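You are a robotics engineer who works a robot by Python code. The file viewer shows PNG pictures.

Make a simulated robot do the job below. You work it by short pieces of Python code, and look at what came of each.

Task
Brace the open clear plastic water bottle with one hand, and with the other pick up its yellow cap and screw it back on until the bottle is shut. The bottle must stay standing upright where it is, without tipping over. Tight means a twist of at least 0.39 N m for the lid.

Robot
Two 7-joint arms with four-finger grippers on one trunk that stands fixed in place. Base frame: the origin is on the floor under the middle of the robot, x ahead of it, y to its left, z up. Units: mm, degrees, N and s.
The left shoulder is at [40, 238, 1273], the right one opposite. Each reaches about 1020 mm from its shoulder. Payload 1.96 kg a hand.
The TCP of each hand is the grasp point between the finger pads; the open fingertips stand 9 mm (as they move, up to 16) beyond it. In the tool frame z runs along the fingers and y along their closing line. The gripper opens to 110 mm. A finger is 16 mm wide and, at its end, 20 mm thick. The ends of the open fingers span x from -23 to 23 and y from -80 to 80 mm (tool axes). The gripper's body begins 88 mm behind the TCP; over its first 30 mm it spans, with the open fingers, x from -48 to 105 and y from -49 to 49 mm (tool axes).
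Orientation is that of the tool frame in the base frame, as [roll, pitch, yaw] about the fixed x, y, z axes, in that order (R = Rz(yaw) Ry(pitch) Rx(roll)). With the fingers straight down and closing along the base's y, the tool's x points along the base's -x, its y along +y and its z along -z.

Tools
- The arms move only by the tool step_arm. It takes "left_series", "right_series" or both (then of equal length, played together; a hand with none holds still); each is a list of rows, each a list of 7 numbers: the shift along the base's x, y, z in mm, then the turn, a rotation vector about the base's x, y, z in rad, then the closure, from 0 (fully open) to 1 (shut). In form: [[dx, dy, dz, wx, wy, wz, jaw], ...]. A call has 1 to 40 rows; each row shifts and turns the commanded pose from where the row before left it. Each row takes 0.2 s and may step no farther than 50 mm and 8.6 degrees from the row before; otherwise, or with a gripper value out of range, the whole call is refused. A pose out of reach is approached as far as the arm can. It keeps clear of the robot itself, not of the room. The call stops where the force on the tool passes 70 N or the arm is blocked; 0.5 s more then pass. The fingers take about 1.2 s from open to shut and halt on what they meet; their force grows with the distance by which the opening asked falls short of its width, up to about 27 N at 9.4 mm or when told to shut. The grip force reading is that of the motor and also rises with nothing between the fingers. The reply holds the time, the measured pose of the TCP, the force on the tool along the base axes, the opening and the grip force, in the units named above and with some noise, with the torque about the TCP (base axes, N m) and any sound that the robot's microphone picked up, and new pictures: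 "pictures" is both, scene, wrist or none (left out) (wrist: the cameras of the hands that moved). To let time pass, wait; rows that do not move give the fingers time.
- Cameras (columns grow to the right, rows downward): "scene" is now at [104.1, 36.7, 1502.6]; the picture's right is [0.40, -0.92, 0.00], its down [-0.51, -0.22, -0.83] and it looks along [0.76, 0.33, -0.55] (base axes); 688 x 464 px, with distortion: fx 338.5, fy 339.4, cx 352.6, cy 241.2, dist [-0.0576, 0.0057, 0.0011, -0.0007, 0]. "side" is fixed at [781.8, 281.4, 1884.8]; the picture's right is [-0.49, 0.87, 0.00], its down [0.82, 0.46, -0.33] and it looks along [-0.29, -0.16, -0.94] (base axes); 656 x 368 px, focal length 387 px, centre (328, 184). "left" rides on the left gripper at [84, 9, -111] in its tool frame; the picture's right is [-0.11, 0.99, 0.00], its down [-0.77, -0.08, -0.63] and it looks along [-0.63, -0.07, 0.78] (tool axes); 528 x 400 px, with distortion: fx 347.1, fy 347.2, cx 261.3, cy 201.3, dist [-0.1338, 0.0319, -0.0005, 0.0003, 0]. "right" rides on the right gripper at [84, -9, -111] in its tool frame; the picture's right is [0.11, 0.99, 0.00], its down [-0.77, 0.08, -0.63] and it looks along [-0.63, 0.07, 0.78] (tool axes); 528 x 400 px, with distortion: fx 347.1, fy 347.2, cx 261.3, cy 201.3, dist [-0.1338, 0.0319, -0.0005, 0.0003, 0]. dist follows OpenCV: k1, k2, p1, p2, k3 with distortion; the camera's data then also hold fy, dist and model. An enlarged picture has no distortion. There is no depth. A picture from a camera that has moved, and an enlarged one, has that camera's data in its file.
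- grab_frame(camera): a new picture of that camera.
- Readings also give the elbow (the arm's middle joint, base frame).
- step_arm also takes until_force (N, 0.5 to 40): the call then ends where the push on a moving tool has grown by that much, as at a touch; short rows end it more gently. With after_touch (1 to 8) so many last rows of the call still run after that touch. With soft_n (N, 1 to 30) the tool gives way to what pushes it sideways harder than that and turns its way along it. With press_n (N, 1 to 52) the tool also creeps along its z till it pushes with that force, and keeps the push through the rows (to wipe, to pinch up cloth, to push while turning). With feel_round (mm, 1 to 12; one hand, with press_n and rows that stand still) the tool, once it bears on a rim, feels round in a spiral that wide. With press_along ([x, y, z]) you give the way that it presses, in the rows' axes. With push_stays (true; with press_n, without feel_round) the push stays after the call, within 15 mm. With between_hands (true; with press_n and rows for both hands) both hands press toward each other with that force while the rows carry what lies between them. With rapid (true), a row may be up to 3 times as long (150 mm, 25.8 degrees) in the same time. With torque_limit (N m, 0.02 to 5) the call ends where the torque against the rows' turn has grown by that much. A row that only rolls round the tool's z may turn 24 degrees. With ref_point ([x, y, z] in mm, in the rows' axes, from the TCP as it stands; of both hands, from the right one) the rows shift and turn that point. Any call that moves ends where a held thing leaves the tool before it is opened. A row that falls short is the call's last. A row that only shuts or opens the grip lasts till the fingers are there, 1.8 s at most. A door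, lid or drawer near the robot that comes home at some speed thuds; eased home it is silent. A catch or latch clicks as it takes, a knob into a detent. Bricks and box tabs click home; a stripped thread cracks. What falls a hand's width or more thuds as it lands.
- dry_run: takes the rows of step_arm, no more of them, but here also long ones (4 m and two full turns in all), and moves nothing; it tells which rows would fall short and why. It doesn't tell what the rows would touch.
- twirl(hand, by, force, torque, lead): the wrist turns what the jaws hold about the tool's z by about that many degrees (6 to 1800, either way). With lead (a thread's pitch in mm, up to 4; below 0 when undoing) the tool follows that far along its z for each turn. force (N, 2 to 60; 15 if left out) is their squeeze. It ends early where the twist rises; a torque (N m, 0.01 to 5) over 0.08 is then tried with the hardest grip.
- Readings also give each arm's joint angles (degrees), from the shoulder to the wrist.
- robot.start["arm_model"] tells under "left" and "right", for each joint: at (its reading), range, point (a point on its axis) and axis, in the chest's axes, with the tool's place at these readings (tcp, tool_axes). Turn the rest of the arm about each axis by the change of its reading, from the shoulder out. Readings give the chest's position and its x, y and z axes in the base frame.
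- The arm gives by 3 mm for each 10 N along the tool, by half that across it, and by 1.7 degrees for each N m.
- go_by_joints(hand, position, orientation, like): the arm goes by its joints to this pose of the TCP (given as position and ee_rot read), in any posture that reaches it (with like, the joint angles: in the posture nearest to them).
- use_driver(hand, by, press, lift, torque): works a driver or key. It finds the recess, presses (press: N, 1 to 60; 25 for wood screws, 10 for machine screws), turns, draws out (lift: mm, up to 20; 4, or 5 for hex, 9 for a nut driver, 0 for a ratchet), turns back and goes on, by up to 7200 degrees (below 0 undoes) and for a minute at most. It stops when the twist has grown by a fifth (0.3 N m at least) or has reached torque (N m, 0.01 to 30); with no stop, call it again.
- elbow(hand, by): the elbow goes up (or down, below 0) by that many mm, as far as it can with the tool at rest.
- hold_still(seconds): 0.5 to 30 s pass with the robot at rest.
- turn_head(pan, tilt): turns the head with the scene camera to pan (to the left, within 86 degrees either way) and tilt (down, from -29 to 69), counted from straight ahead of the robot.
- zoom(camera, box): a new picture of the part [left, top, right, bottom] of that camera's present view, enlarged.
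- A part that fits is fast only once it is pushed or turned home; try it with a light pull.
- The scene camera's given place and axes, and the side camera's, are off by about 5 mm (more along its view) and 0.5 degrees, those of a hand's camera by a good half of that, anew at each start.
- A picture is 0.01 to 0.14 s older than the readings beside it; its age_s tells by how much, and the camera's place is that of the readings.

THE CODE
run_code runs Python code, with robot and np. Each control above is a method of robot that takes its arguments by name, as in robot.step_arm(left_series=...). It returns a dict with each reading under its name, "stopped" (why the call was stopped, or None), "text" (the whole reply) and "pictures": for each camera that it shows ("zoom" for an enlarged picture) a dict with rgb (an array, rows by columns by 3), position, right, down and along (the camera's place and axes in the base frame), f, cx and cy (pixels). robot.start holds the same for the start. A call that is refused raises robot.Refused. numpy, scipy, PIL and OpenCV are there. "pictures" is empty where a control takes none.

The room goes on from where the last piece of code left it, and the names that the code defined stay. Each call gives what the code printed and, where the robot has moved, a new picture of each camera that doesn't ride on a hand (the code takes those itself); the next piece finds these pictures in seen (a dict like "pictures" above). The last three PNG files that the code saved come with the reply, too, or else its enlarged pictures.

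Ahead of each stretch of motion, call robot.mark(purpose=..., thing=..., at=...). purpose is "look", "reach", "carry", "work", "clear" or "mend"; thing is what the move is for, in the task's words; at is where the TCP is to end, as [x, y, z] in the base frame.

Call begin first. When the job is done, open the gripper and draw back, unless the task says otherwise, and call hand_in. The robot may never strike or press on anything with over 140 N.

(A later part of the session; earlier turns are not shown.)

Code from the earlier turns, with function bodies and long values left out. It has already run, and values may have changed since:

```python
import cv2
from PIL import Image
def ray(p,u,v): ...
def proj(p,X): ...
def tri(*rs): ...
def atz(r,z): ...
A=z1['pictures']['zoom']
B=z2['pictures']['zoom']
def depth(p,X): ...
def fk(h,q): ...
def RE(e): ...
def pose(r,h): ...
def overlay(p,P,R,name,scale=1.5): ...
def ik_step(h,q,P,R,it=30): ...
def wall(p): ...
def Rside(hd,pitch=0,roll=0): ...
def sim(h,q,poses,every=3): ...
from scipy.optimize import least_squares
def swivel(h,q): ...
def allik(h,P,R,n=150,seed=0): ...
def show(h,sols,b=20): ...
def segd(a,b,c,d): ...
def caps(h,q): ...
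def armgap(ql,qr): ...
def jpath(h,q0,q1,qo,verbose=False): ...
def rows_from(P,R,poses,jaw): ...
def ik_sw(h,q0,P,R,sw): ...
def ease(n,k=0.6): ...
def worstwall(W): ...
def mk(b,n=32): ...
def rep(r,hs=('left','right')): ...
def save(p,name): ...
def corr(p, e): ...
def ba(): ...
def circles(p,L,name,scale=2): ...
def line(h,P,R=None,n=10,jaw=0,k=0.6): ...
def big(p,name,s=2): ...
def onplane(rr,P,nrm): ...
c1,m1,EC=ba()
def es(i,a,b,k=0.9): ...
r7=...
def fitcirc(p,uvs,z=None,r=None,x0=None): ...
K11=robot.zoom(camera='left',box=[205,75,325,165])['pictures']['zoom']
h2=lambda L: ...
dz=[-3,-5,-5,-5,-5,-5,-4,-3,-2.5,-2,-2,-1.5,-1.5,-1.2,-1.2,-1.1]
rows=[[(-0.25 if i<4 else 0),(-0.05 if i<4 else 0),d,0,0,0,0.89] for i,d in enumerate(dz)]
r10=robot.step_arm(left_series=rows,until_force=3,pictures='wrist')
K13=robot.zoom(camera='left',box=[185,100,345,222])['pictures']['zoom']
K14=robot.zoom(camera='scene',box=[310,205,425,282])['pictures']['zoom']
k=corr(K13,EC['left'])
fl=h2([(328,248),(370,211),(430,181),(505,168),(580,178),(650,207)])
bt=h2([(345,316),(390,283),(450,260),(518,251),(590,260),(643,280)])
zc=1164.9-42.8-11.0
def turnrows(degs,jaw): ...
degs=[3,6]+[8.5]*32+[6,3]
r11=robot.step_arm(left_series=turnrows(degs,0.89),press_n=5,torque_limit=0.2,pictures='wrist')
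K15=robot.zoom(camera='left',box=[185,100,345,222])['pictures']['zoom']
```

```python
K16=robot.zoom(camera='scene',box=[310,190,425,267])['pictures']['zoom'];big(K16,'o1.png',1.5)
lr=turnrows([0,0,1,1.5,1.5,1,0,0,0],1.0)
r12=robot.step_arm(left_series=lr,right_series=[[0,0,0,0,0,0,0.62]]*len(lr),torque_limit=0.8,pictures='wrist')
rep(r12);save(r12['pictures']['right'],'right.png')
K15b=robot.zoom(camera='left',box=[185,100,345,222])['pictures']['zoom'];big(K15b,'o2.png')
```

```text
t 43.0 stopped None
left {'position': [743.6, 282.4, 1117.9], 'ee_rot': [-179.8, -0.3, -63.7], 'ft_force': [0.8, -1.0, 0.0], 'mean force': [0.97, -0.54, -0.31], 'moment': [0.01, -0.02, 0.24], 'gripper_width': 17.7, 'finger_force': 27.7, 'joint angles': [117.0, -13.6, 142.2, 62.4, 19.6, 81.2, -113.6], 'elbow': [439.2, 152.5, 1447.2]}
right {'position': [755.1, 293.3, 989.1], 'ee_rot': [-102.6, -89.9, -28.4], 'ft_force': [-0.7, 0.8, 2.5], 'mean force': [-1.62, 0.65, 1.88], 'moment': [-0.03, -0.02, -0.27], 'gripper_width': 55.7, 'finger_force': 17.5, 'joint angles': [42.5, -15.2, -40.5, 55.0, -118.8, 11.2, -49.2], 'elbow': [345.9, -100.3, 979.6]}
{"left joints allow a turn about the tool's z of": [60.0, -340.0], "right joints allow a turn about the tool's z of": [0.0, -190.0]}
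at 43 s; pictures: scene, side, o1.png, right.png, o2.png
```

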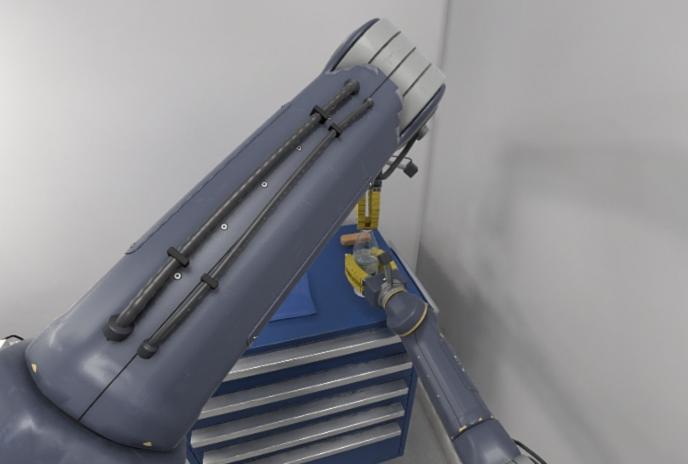

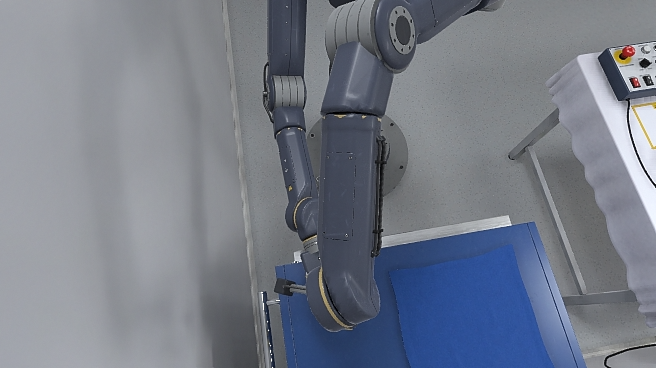

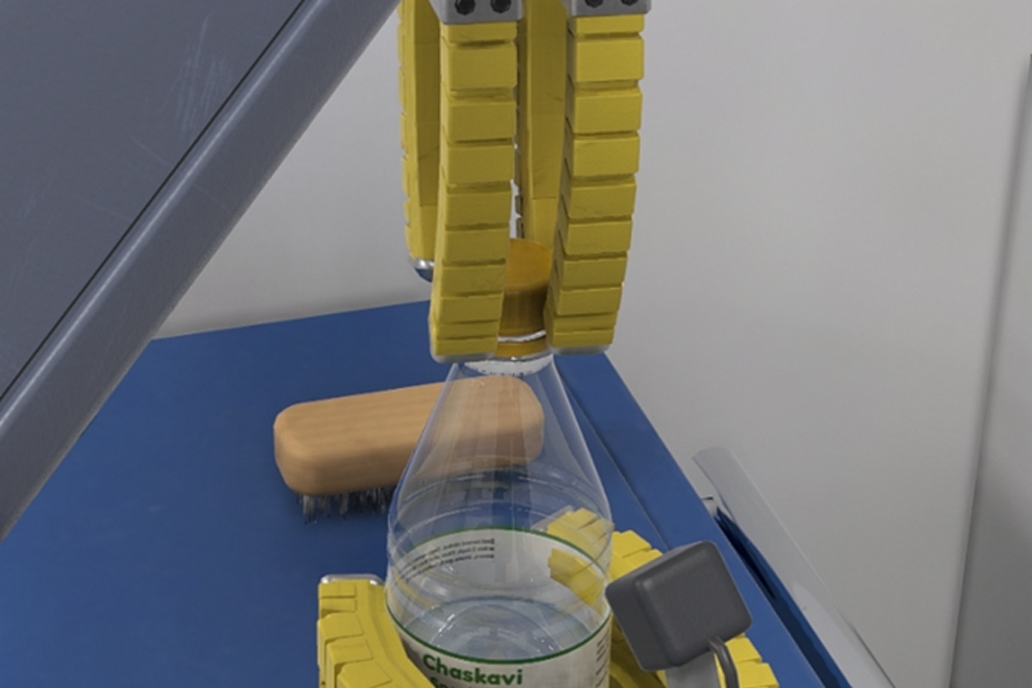

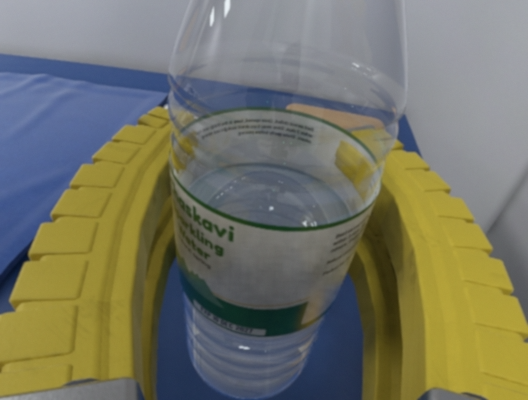

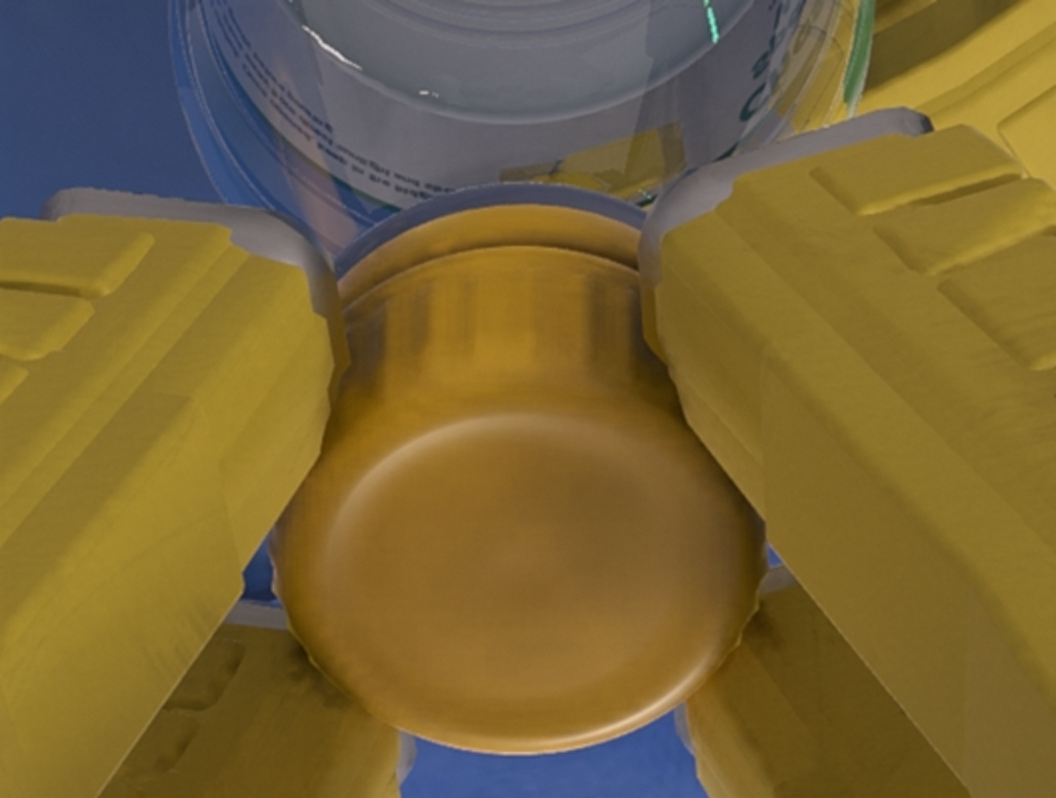

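```python
lr=turnrows([0,0,0]+[1.5]*22,1.0)
r13=robot.step_arm(left_series=lr,right_series=[[0,0,0,0,0,0,0.72]]*len(lr),torque_limit=0.26,pictures='wrist')
rep(r13);save(r13['pictures']['right'],'right.png')
K15c=robot.zoom(camera='left',box=[185,100,345,222])['pictures']['zoom'];big(K15c,'o2.png')
K17=robot.zoom(camera='scene',box=[310,190,425,267])['pictures']['zoom'];big(K17,'o1.png',1.5)
```

```text
t 48.5 stopped stopped in row 16 (left hand): the torque grew by the amount asked; the commanded pose is now the measured one
left {'position': [745.0, 278.3, 1117.2], 'ee_rot': [-179.9, -0.1, -82.1], 'ft_force': [-0.7, -1.6, 0.4], 'moment': [0.03, 0.04, 0.03], 'gripper_width': 17.7, 'finger_force': 28.0, 'joint angles': [115.1, -15.7, 136.4, 62.1, 23.9, 84.9, -135.8], 'elbow': [442.0, 141.3, 1434.7]}
right {'position': [758.6, 295.0, 988.5], 'ee_rot': [-94.6, -89.7, -36.9], 'ft_force': [1.9, 2.4, 1.4], 'moment': [0.0, 0.01, -0.04], 'gripper_width': 49.7, 'finger_force': 18.8, 'joint angles': [42.9, -15.7, -40.4, 53.9, -118.3, 10.5, -49.4], 'elbow': [344.9, -97.2, 984.1]}
{"left joints allow a turn about the tool's z of": [40.0, -360.0], "right joints allow a turn about the tool's z of": [0.0, -180.0], 'stopped in row 16 (left hand)': 'the torque grew by the amount asked; the commanded pose is now the measured one'}
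at 49 s; pictures: scene, side, right.png, o2.png, o1.png
```

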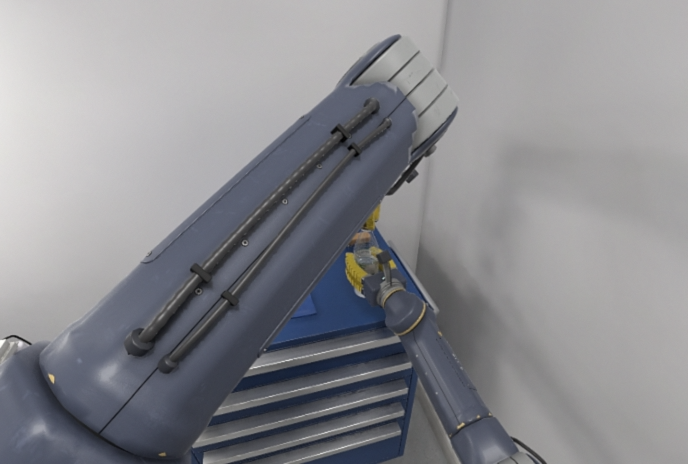

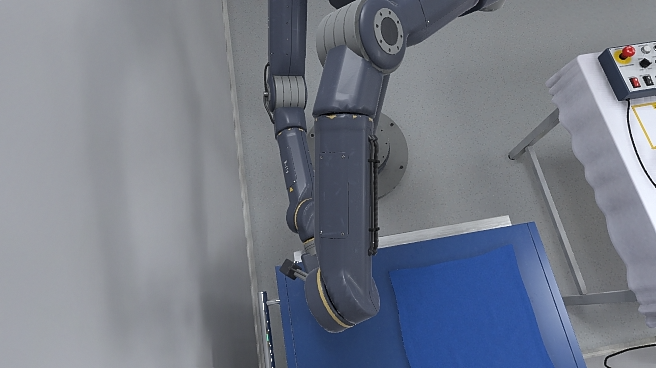

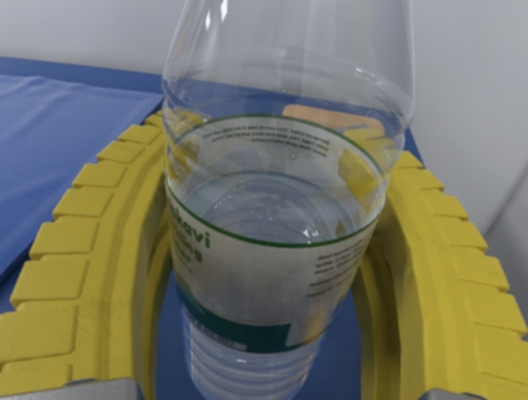

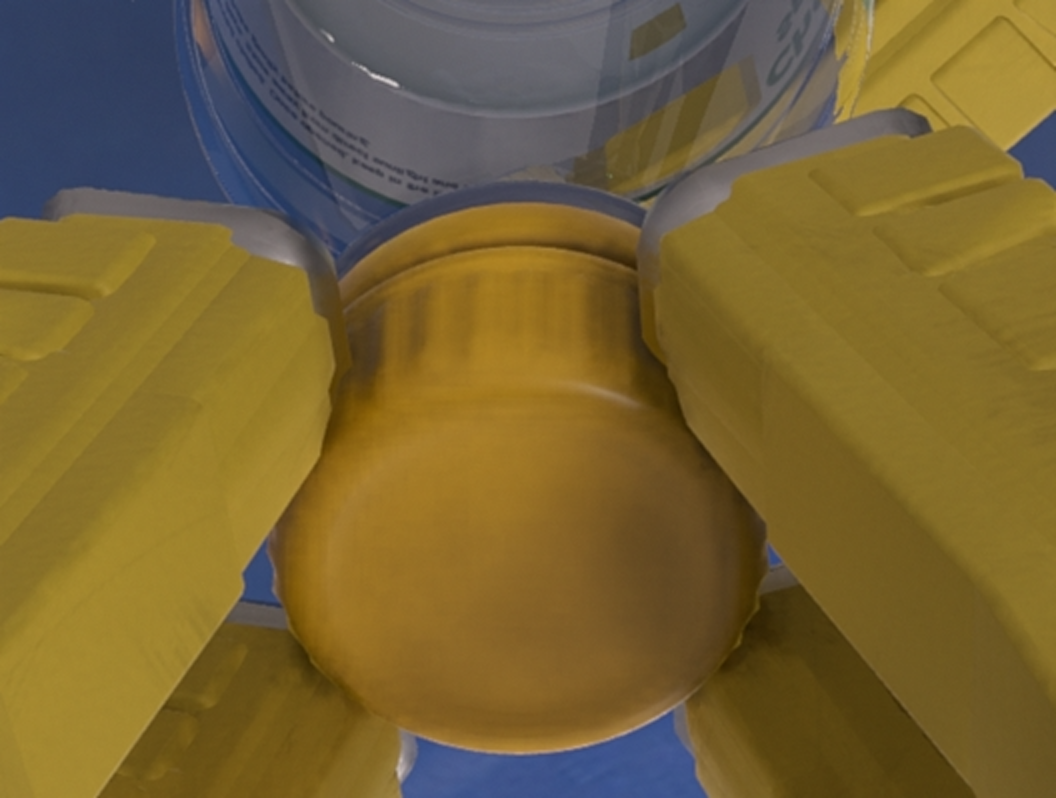

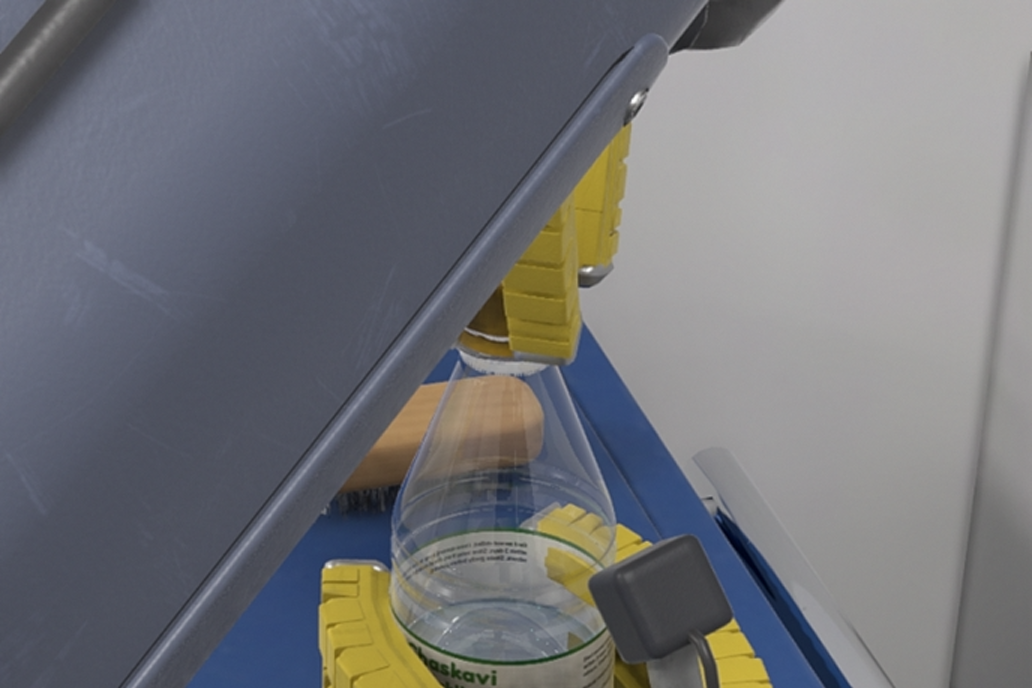

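```python
def cylhit(rr,C,r=32.6,far=False):
    o,d=rr;oc=o[:2]-C[:2];a=d[:2]@d[:2];b=oc@d[:2];cc=oc@oc-r*r;s=np.sqrt(max(b*b-a*cc,0))
    t=(-b+(s if far else -s))/a;X=o+t*d;return round(float(np.degrees(np.arctan2(X[1]-C[1],X[0]-C[0]))),1),round(float(X[2]),1)
p0=corr(r7['pictures']['right'],EC['right']);p1=corr(r13['pictures']['right'],EC['right'])
x0,_=fitcirc(p0,[(172,152),(185,182),(230,207),(290,218),(345,212),(376,192),(380,160),(345,124),(300,107),(255,103),(205,114)],z=1016,x0=[745,280,32])
x1,_=fitcirc(p1,[(167,178),(180,206),(225,233),(290,246),(345,237),(378,214),(385,185),(350,138),(300,119),(258,115),(205,126)],z=1016,x0=[745,280,32])
print(x0,x1)
print(cylhit(ray(p0,244,226),x0,x0[2]),cylhit(ray(p1,210,242),x1,x1[2]))
print(cylhit(ray(p0,315,288),x0,x0[2]),cylhit(ray(p1,291,324),x1,x1[2]))
# label inner text vs left hand yaw
def unwrap(p,P,R,C,zs=np.arange(1016,985,-0.25),an=np.arange(110,250,0.2)):
    im=np.zeros((len(zs),len(an),3),np.uint8)
    yaw=np.arctan2(R[1,0],R[0,0]);aa=np.radians(an)+yaw
    X=np.stack(np.broadcast_arrays(C[0]+32.6*np.cos(aa)[None],C[1]+32.6*np.sin(aa)[None],zs[:,None]),-1)-p['position']
    u=p['cx']+p['f']*(X@p['right'])/(X@p['along']);v=p['cy']+p['f']*(X@p['down'])/(X@p['along'])
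    return cv2.remap(np.ascontiguousarray(p['rgb']),u.astype('f4'),v.astype('f4'),cv2.INTER_CUBIC)
ims=[]
for p,r,uv in ((K15,r11,(525,121)),(K15b,r12,(525,123)),(K15c,r13,(532,118))):
    k=corr(p,EC['left']);P,R=pose(r,'left')
    C=atz(ray(k,uv[0]/2,uv[1]/2),965)+32.6*R[:,0];print(C)
    ims.append(unwrap(k,P,R,C))
Image.fromarray(cv2.resize(np.vstack(ims),None,fx=1.5,fy=1.5)).save('o1.png')
```

```text
[744.1 278.3  32.9] [741.3 277.3  32. ]
(-146.7, 1011.0) (-162.6, 1010.3)
(-104.8, 985.6) (-118.9, 982.7)
[744.7 289.7 965. ]
[746.9 290.3 965.2]
[747.8 286.6 965.1]
at 49 s; pictures: o1.png
```

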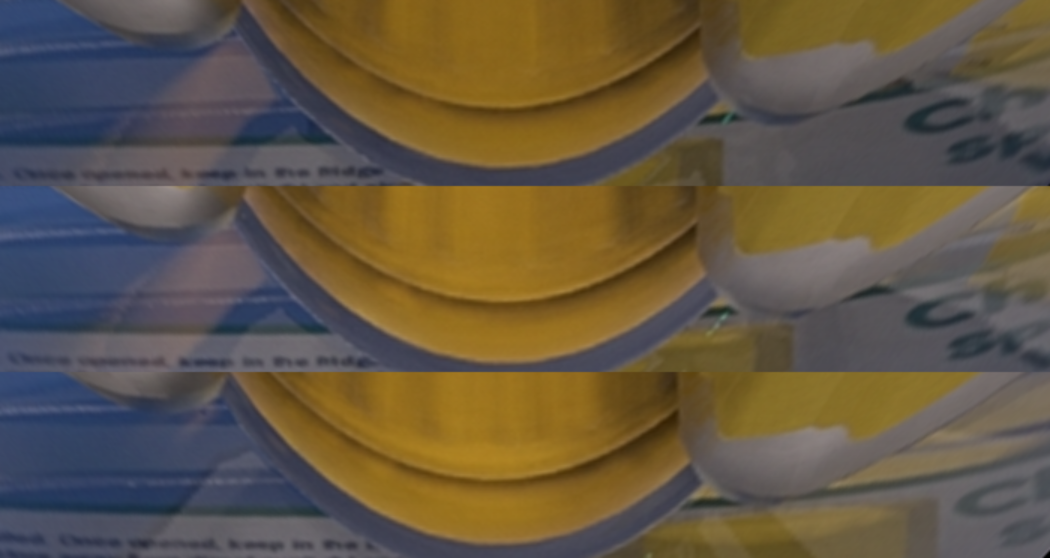

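```python
lr=turnrows([0,0,0,1.5,1.5,1.5,1.5,0,0],1.0)
r14=robot.step_arm(left_series=lr,right_series=[[0,0,0,0,0,0,1.0]]*len(lr),torque_limit=0.65,pictures='wrist')
rep(r14);save(r14['pictures']['right'],'right.png')
K15d=robot.zoom(camera='left',box=[185,100,345,222])['pictures']['zoom'];big(K15d,'o2.png')
```

```text
t 51.3 stopped None
left {'position': [744.7, 278.6, 1117.3], 'ee_rot': [179.9, -0.3, -87.2], 'ft_force': [-1.5, -2.1, -0.4], 'mean force': [-1.61, -1.68, -0.27], 'moment': [-0.02, 0.01, 0.45], 'gripper_width': 17.1, 'finger_force': 27.3, 'joint angles': [115.5, -15.2, 137.7, 62.1, 22.9, 84.3, -140.3], 'elbow': [441.5, 144.0, 1438.1]}
right {'position': [760.5, 298.6, 988.5], 'ee_rot': [-126.4, -89.5, -5.4], 'ft_force': [1.2, 2.6, 3.7], 'mean force': [1.33, 2.75, 3.65], 'moment': [-0.1, 0.13, -0.45], 'gripper_width': 47.3, 'finger_force': 17.3, 'joint angles': [42.8, -16.4, -39.4, 53.3, -119.9, 10.7, -49.0], 'elbow': [342.5, -92.4, 984.3]}
{"left joints allow a turn about the tool's z of": [30.0, -360.0], "right joints allow a turn about the tool's z of": [0.0, -180.0]}
at 51 s; pictures: scene, side, right.png, o2.png
```

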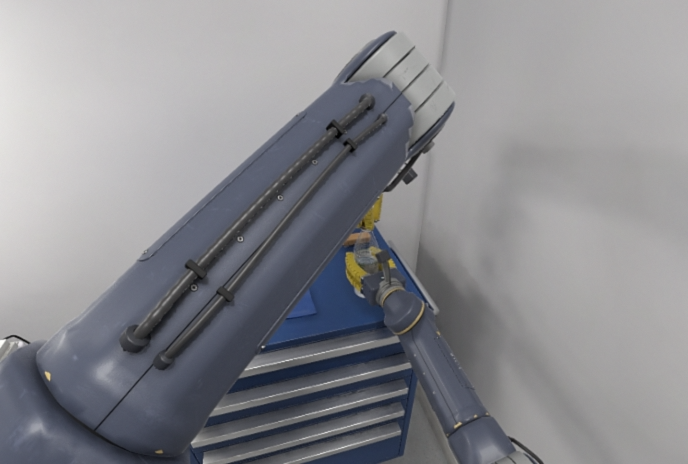

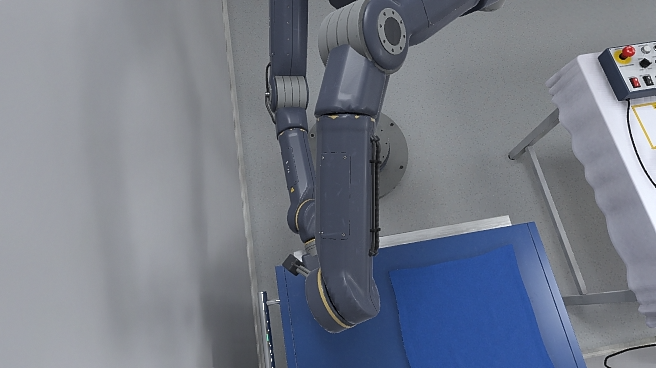

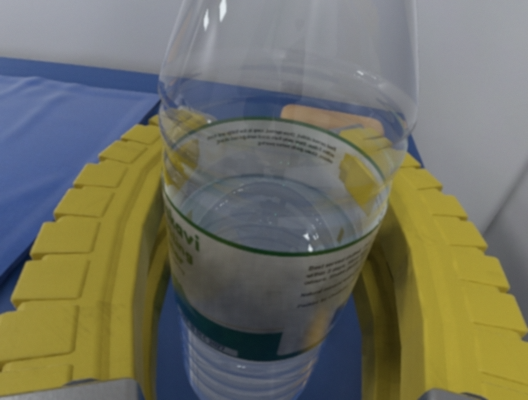

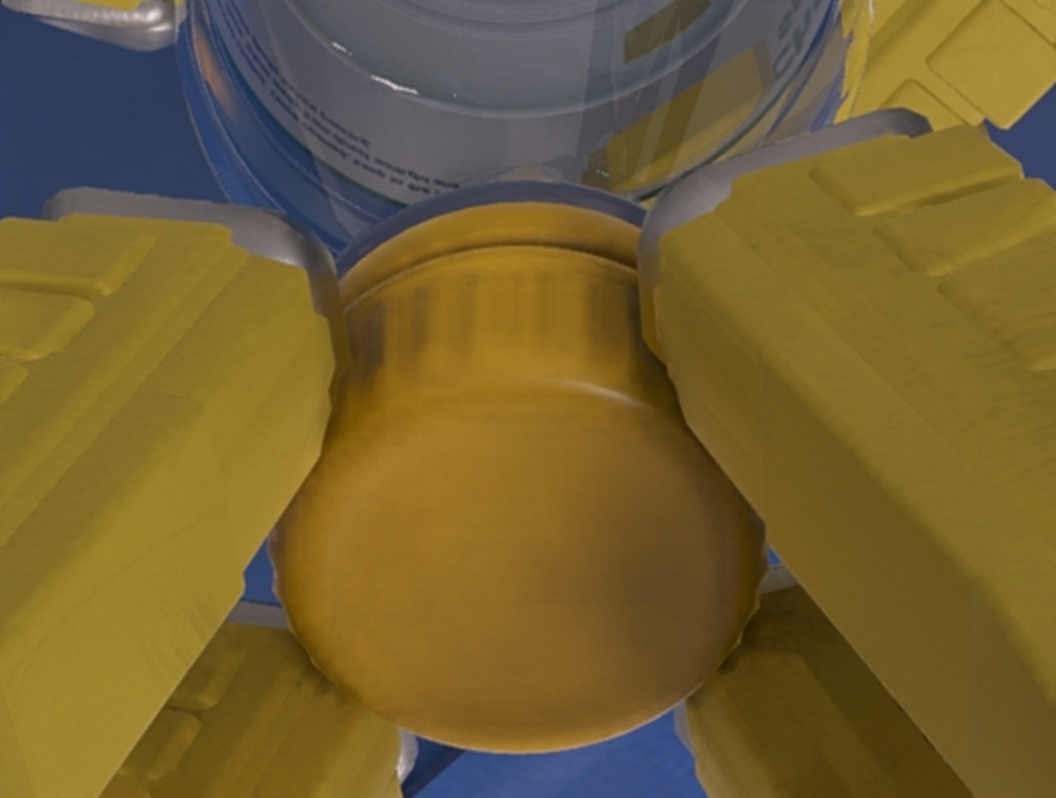

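```python
P14,R14=pose(r14,'left');Dl=np.array([-45,95,120.])
Lp=[(P14+Dl*[es(i,7,18),es(i,7,18),es(i,4,16)],R14) for i in range(1,19)]
jaw=[0.8,0.72,0.62,0.52,0.45,0.4]+[0.35]*12
lr=rows_from(P14,R14,Lp,jaw)
d=robot.dry_run(left_series=lr)['text'];print(d)
if d=='every row is in reach':
    robot.mark(purpose='clear',thing='yellow cap',at=[float(x) for x in P14+Dl])
    ra=robot.step_arm(left_series=[[0,0,0,0,0,0,0.75],[0,0,0,0,0,0,0.6]]);rep(ra)
    if ra['left_gripper_width']>38:
        r15=robot.step_arm(left_series=lr[4:],pictures='wrist');rep(r15);save(r15['pictures']['left'],'left.png')
        K18=robot.zoom(camera='scene',box=[310,195,425,272])['pictures']['zoom'];big(K18,'o1.png',1.5)
```

```text
every row is in reach
t 53.1 stopped None
left {'position': [744.6, 279.4, 1118.5], 'ee_rot': [179.9, -0.3, -87.9], 'ft_force': [0.2, -0.4, 0.2], 'mean force': [-0.87, -0.32, -0.06], 'moment': [-0.01, -0.01, -0.04], 'gripper_width': 45.6, 'finger_force': 3.3, 'joint angles': [115.5, -15.0, 137.8, 61.8, 22.7, 84.4, -140.7], 'elbow': [442.7, 143.3, 1439.2]}
right {'position': [758.1, 296.5, 986.3], 'ee_rot': [-86.7, -89.7, -44.5], 'ft_force': [-0.2, -0.6, -0.2], 'mean force': [0.91, 0.94, 0.7], 'moment': [0.03, -0.07, -0.01], 'gripper_width': 47.3, 'finger_force': 17.2, 'joint angles': [43.1, -15.4, -41.0, 53.9, -117.3, 10.3, -49.7], 'elbow': [346.0, -101.4, 982.0]}
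{"left joints allow a turn about the tool's z of": [30.0, -360.0]}
t 56.3 stopped None
left {'position': [699.1, 375.7, 1239.7], 'ee_rot': [180.0, -0.4, -87.9], 'ft_force': [0.5, -0.8, 0.8], 'moment': [-0.01, -0.01, 0.01], 'gripper_width': 72.6, 'finger_force': 2.6, 'joint angles': [126.2, -8.6, 135.2, 64.8, 12.7, 93.1, -151.3], 'elbow': [411.9, 196.1, 1515.8]}
right {'position': [758.2, 296.5, 986.3], 'ee_rot': [-101.4, -89.9, -29.9], 'ft_force': [1.0, -1.5, 0.3], 'moment': [0.02, -0.06, 0.01], 'gripper_width': 47.3, 'finger_force': 18.0, 'joint angles': [43.1, -15.5, -41.0, 53.9, -117.4, 10.4, -49.6], 'elbow': [346.5, -98.6, 981.9]}
{"left joints allow a turn about the tool's z of": [30.0, -360.0]}
at 56 s; pictures: scene, side, left.png, o1.png
```

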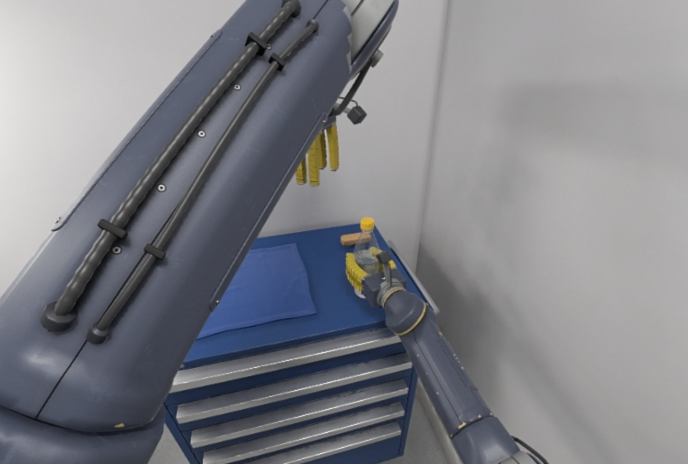

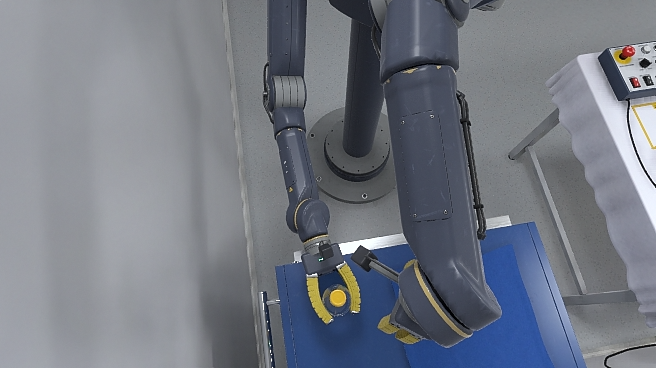

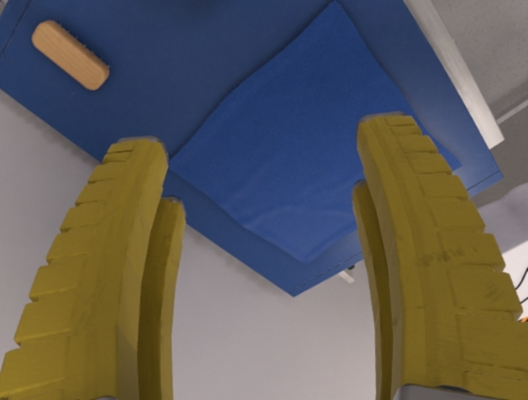

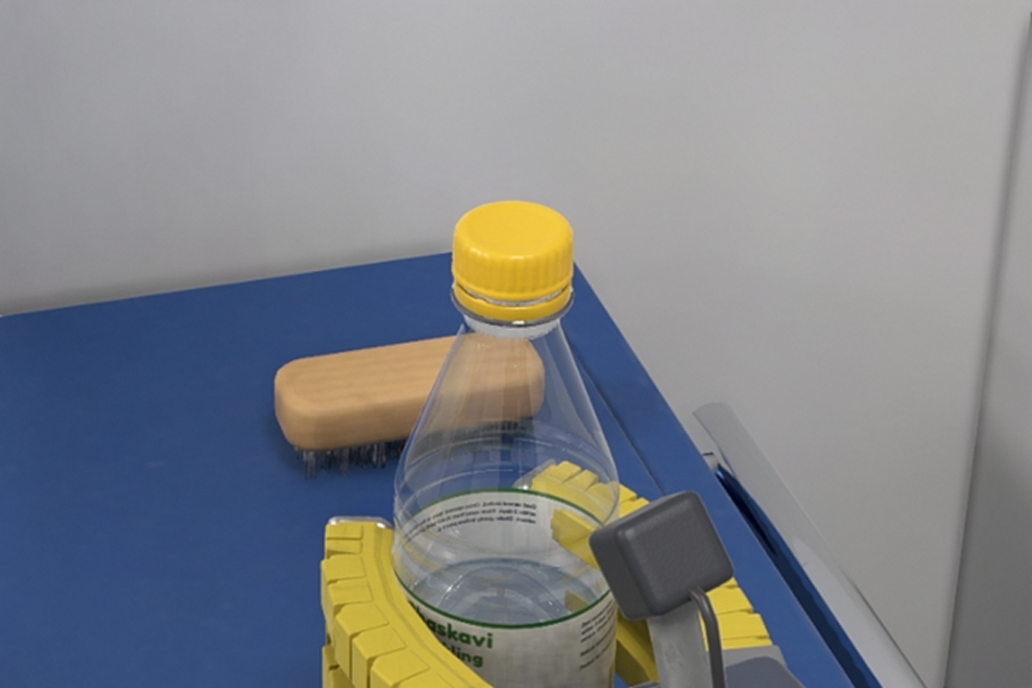

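```python
P15,R15=pose(r15,'right');Dr=-150*R15[:,2];Dr[2]=8
rr_=rows_from(P15,R15,[(P15+Dr*s,R15) for s in ease(12,0.9)],0)
d=robot.dry_run(right_series=rr_)['text'];print(d)
robot.mark(purpose='clear',thing='water bottle',at=[float(x) for x in P15+Dr])
rb=robot.step_arm(right_series=[[0,0,0,0,0,0,j] for j in (0.54,0.5,0.44,0.34,0.2,0.05,0,0)]);rep(rb,('right',))
if rb['right_gripper_width']>100 and d=='every row is in reach':
    r16=robot.step_arm(right_series=rr_,pictures='wrist');rep(r16);save(r16['pictures']['right'],'right.png')
    A2=robot.zoom(camera='scene',box=[320,205,430,315])['pictures']['zoom']
    B2=robot.zoom(camera='side',box=[280,265,370,335])['pictures']['zoom']
    Image.fromarray(cv2.resize(np.hstack([A['rgb'][20:420,180:480],A2['rgb'][20:420,180:480]]),None,fx=2,fy=2,interpolation=cv2.INTER_CUBIC)).save('o1.png')
    Image.fromarray(np.hstack([B['rgb'][:,150:550],B2['rgb'][:,150:550]])).save('o2.png')
```

```text
every row is in reach
t 58.8 stopped None
right {'position': [758.2, 296.4, 986.7], 'ee_rot': [-71.0, -89.7, -60.2], 'ft_force': [0.6, -0.1, 0.7], 'mean force': [-0.03, 0.0, -0.09], 'moment': [0.01, 0.05, -0.03], 'gripper_width': 110.1, 'finger_force': 0.1, 'joint angles': [43.1, -15.4, -41.2, 53.9, -116.9, 10.1, -49.7], 'elbow': [349.4, -100.2, 985.4]}
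{"right joints allow a turn about the tool's z of": [0.0, -180.0]}
t 61.5 stopped None
left {'position': [699.1, 375.4, 1239.7], 'ee_rot': [179.9, -0.4, -87.9], 'ft_force': [0.5, -0.5, 0.2], 'moment': [0.05, 0.01, 0.0], 'gripper_width': 72.6, 'finger_force': 2.5, 'joint angles': [126.2, -8.6, 135.2, 64.8, 12.7, 93.1, -151.3], 'elbow': [408.3, 192.6, 1512.6]}
right {'position': [657.5, 182.4, 994.6], 'ee_rot': [-76.2, -89.7, -55.0], 'ft_force': [-0.4, 0.8, 0.3], 'moment': [0.03, -0.01, -0.01], 'gripper_width': 110.1, 'finger_force': 0.1, 'joint angles': [23.3, -6.3, -31.9, 91.7, -149.9, 32.3, -35.5], 'elbow': [235.2, -171.0, 880.7]}
{"right joints allow a turn about the tool's z of": [10.0, -170.0]}
at 62 s; pictures: scene, side, right.png, o1.png, o2.png
```

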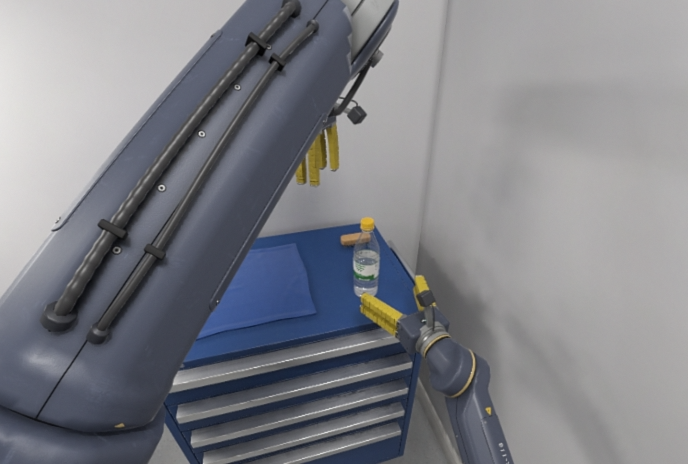

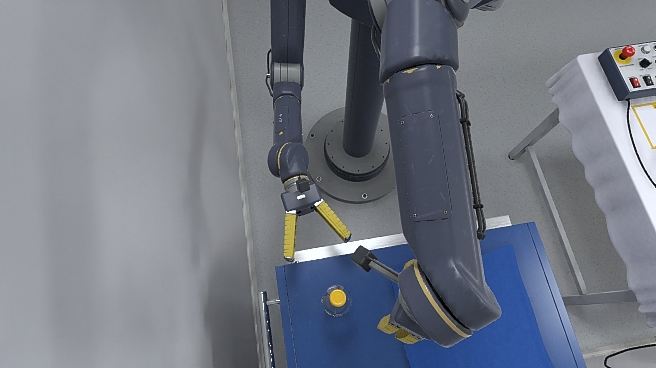

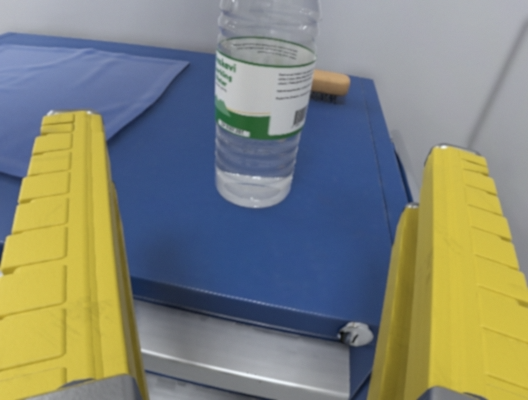

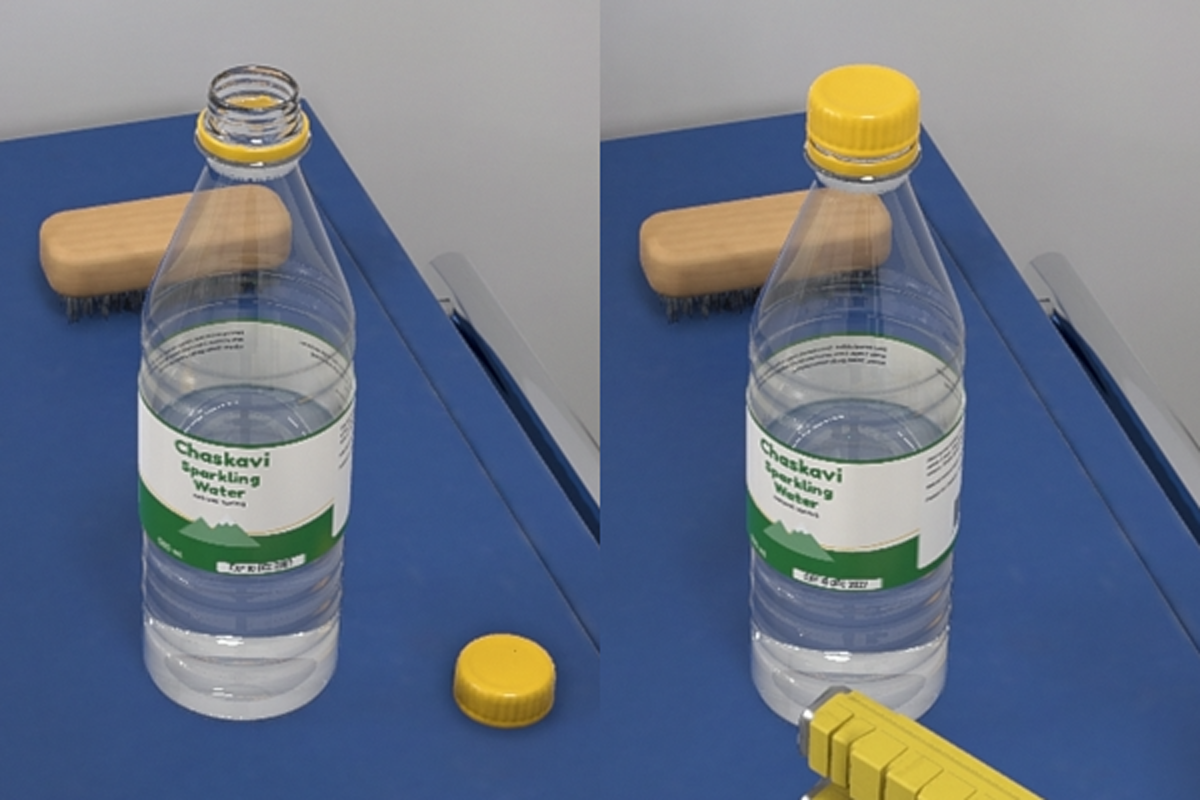

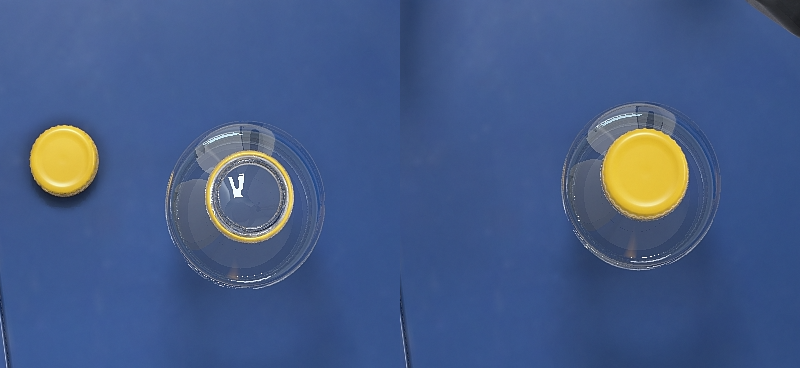

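Request:
hand_in()

```text
Handed in.
```

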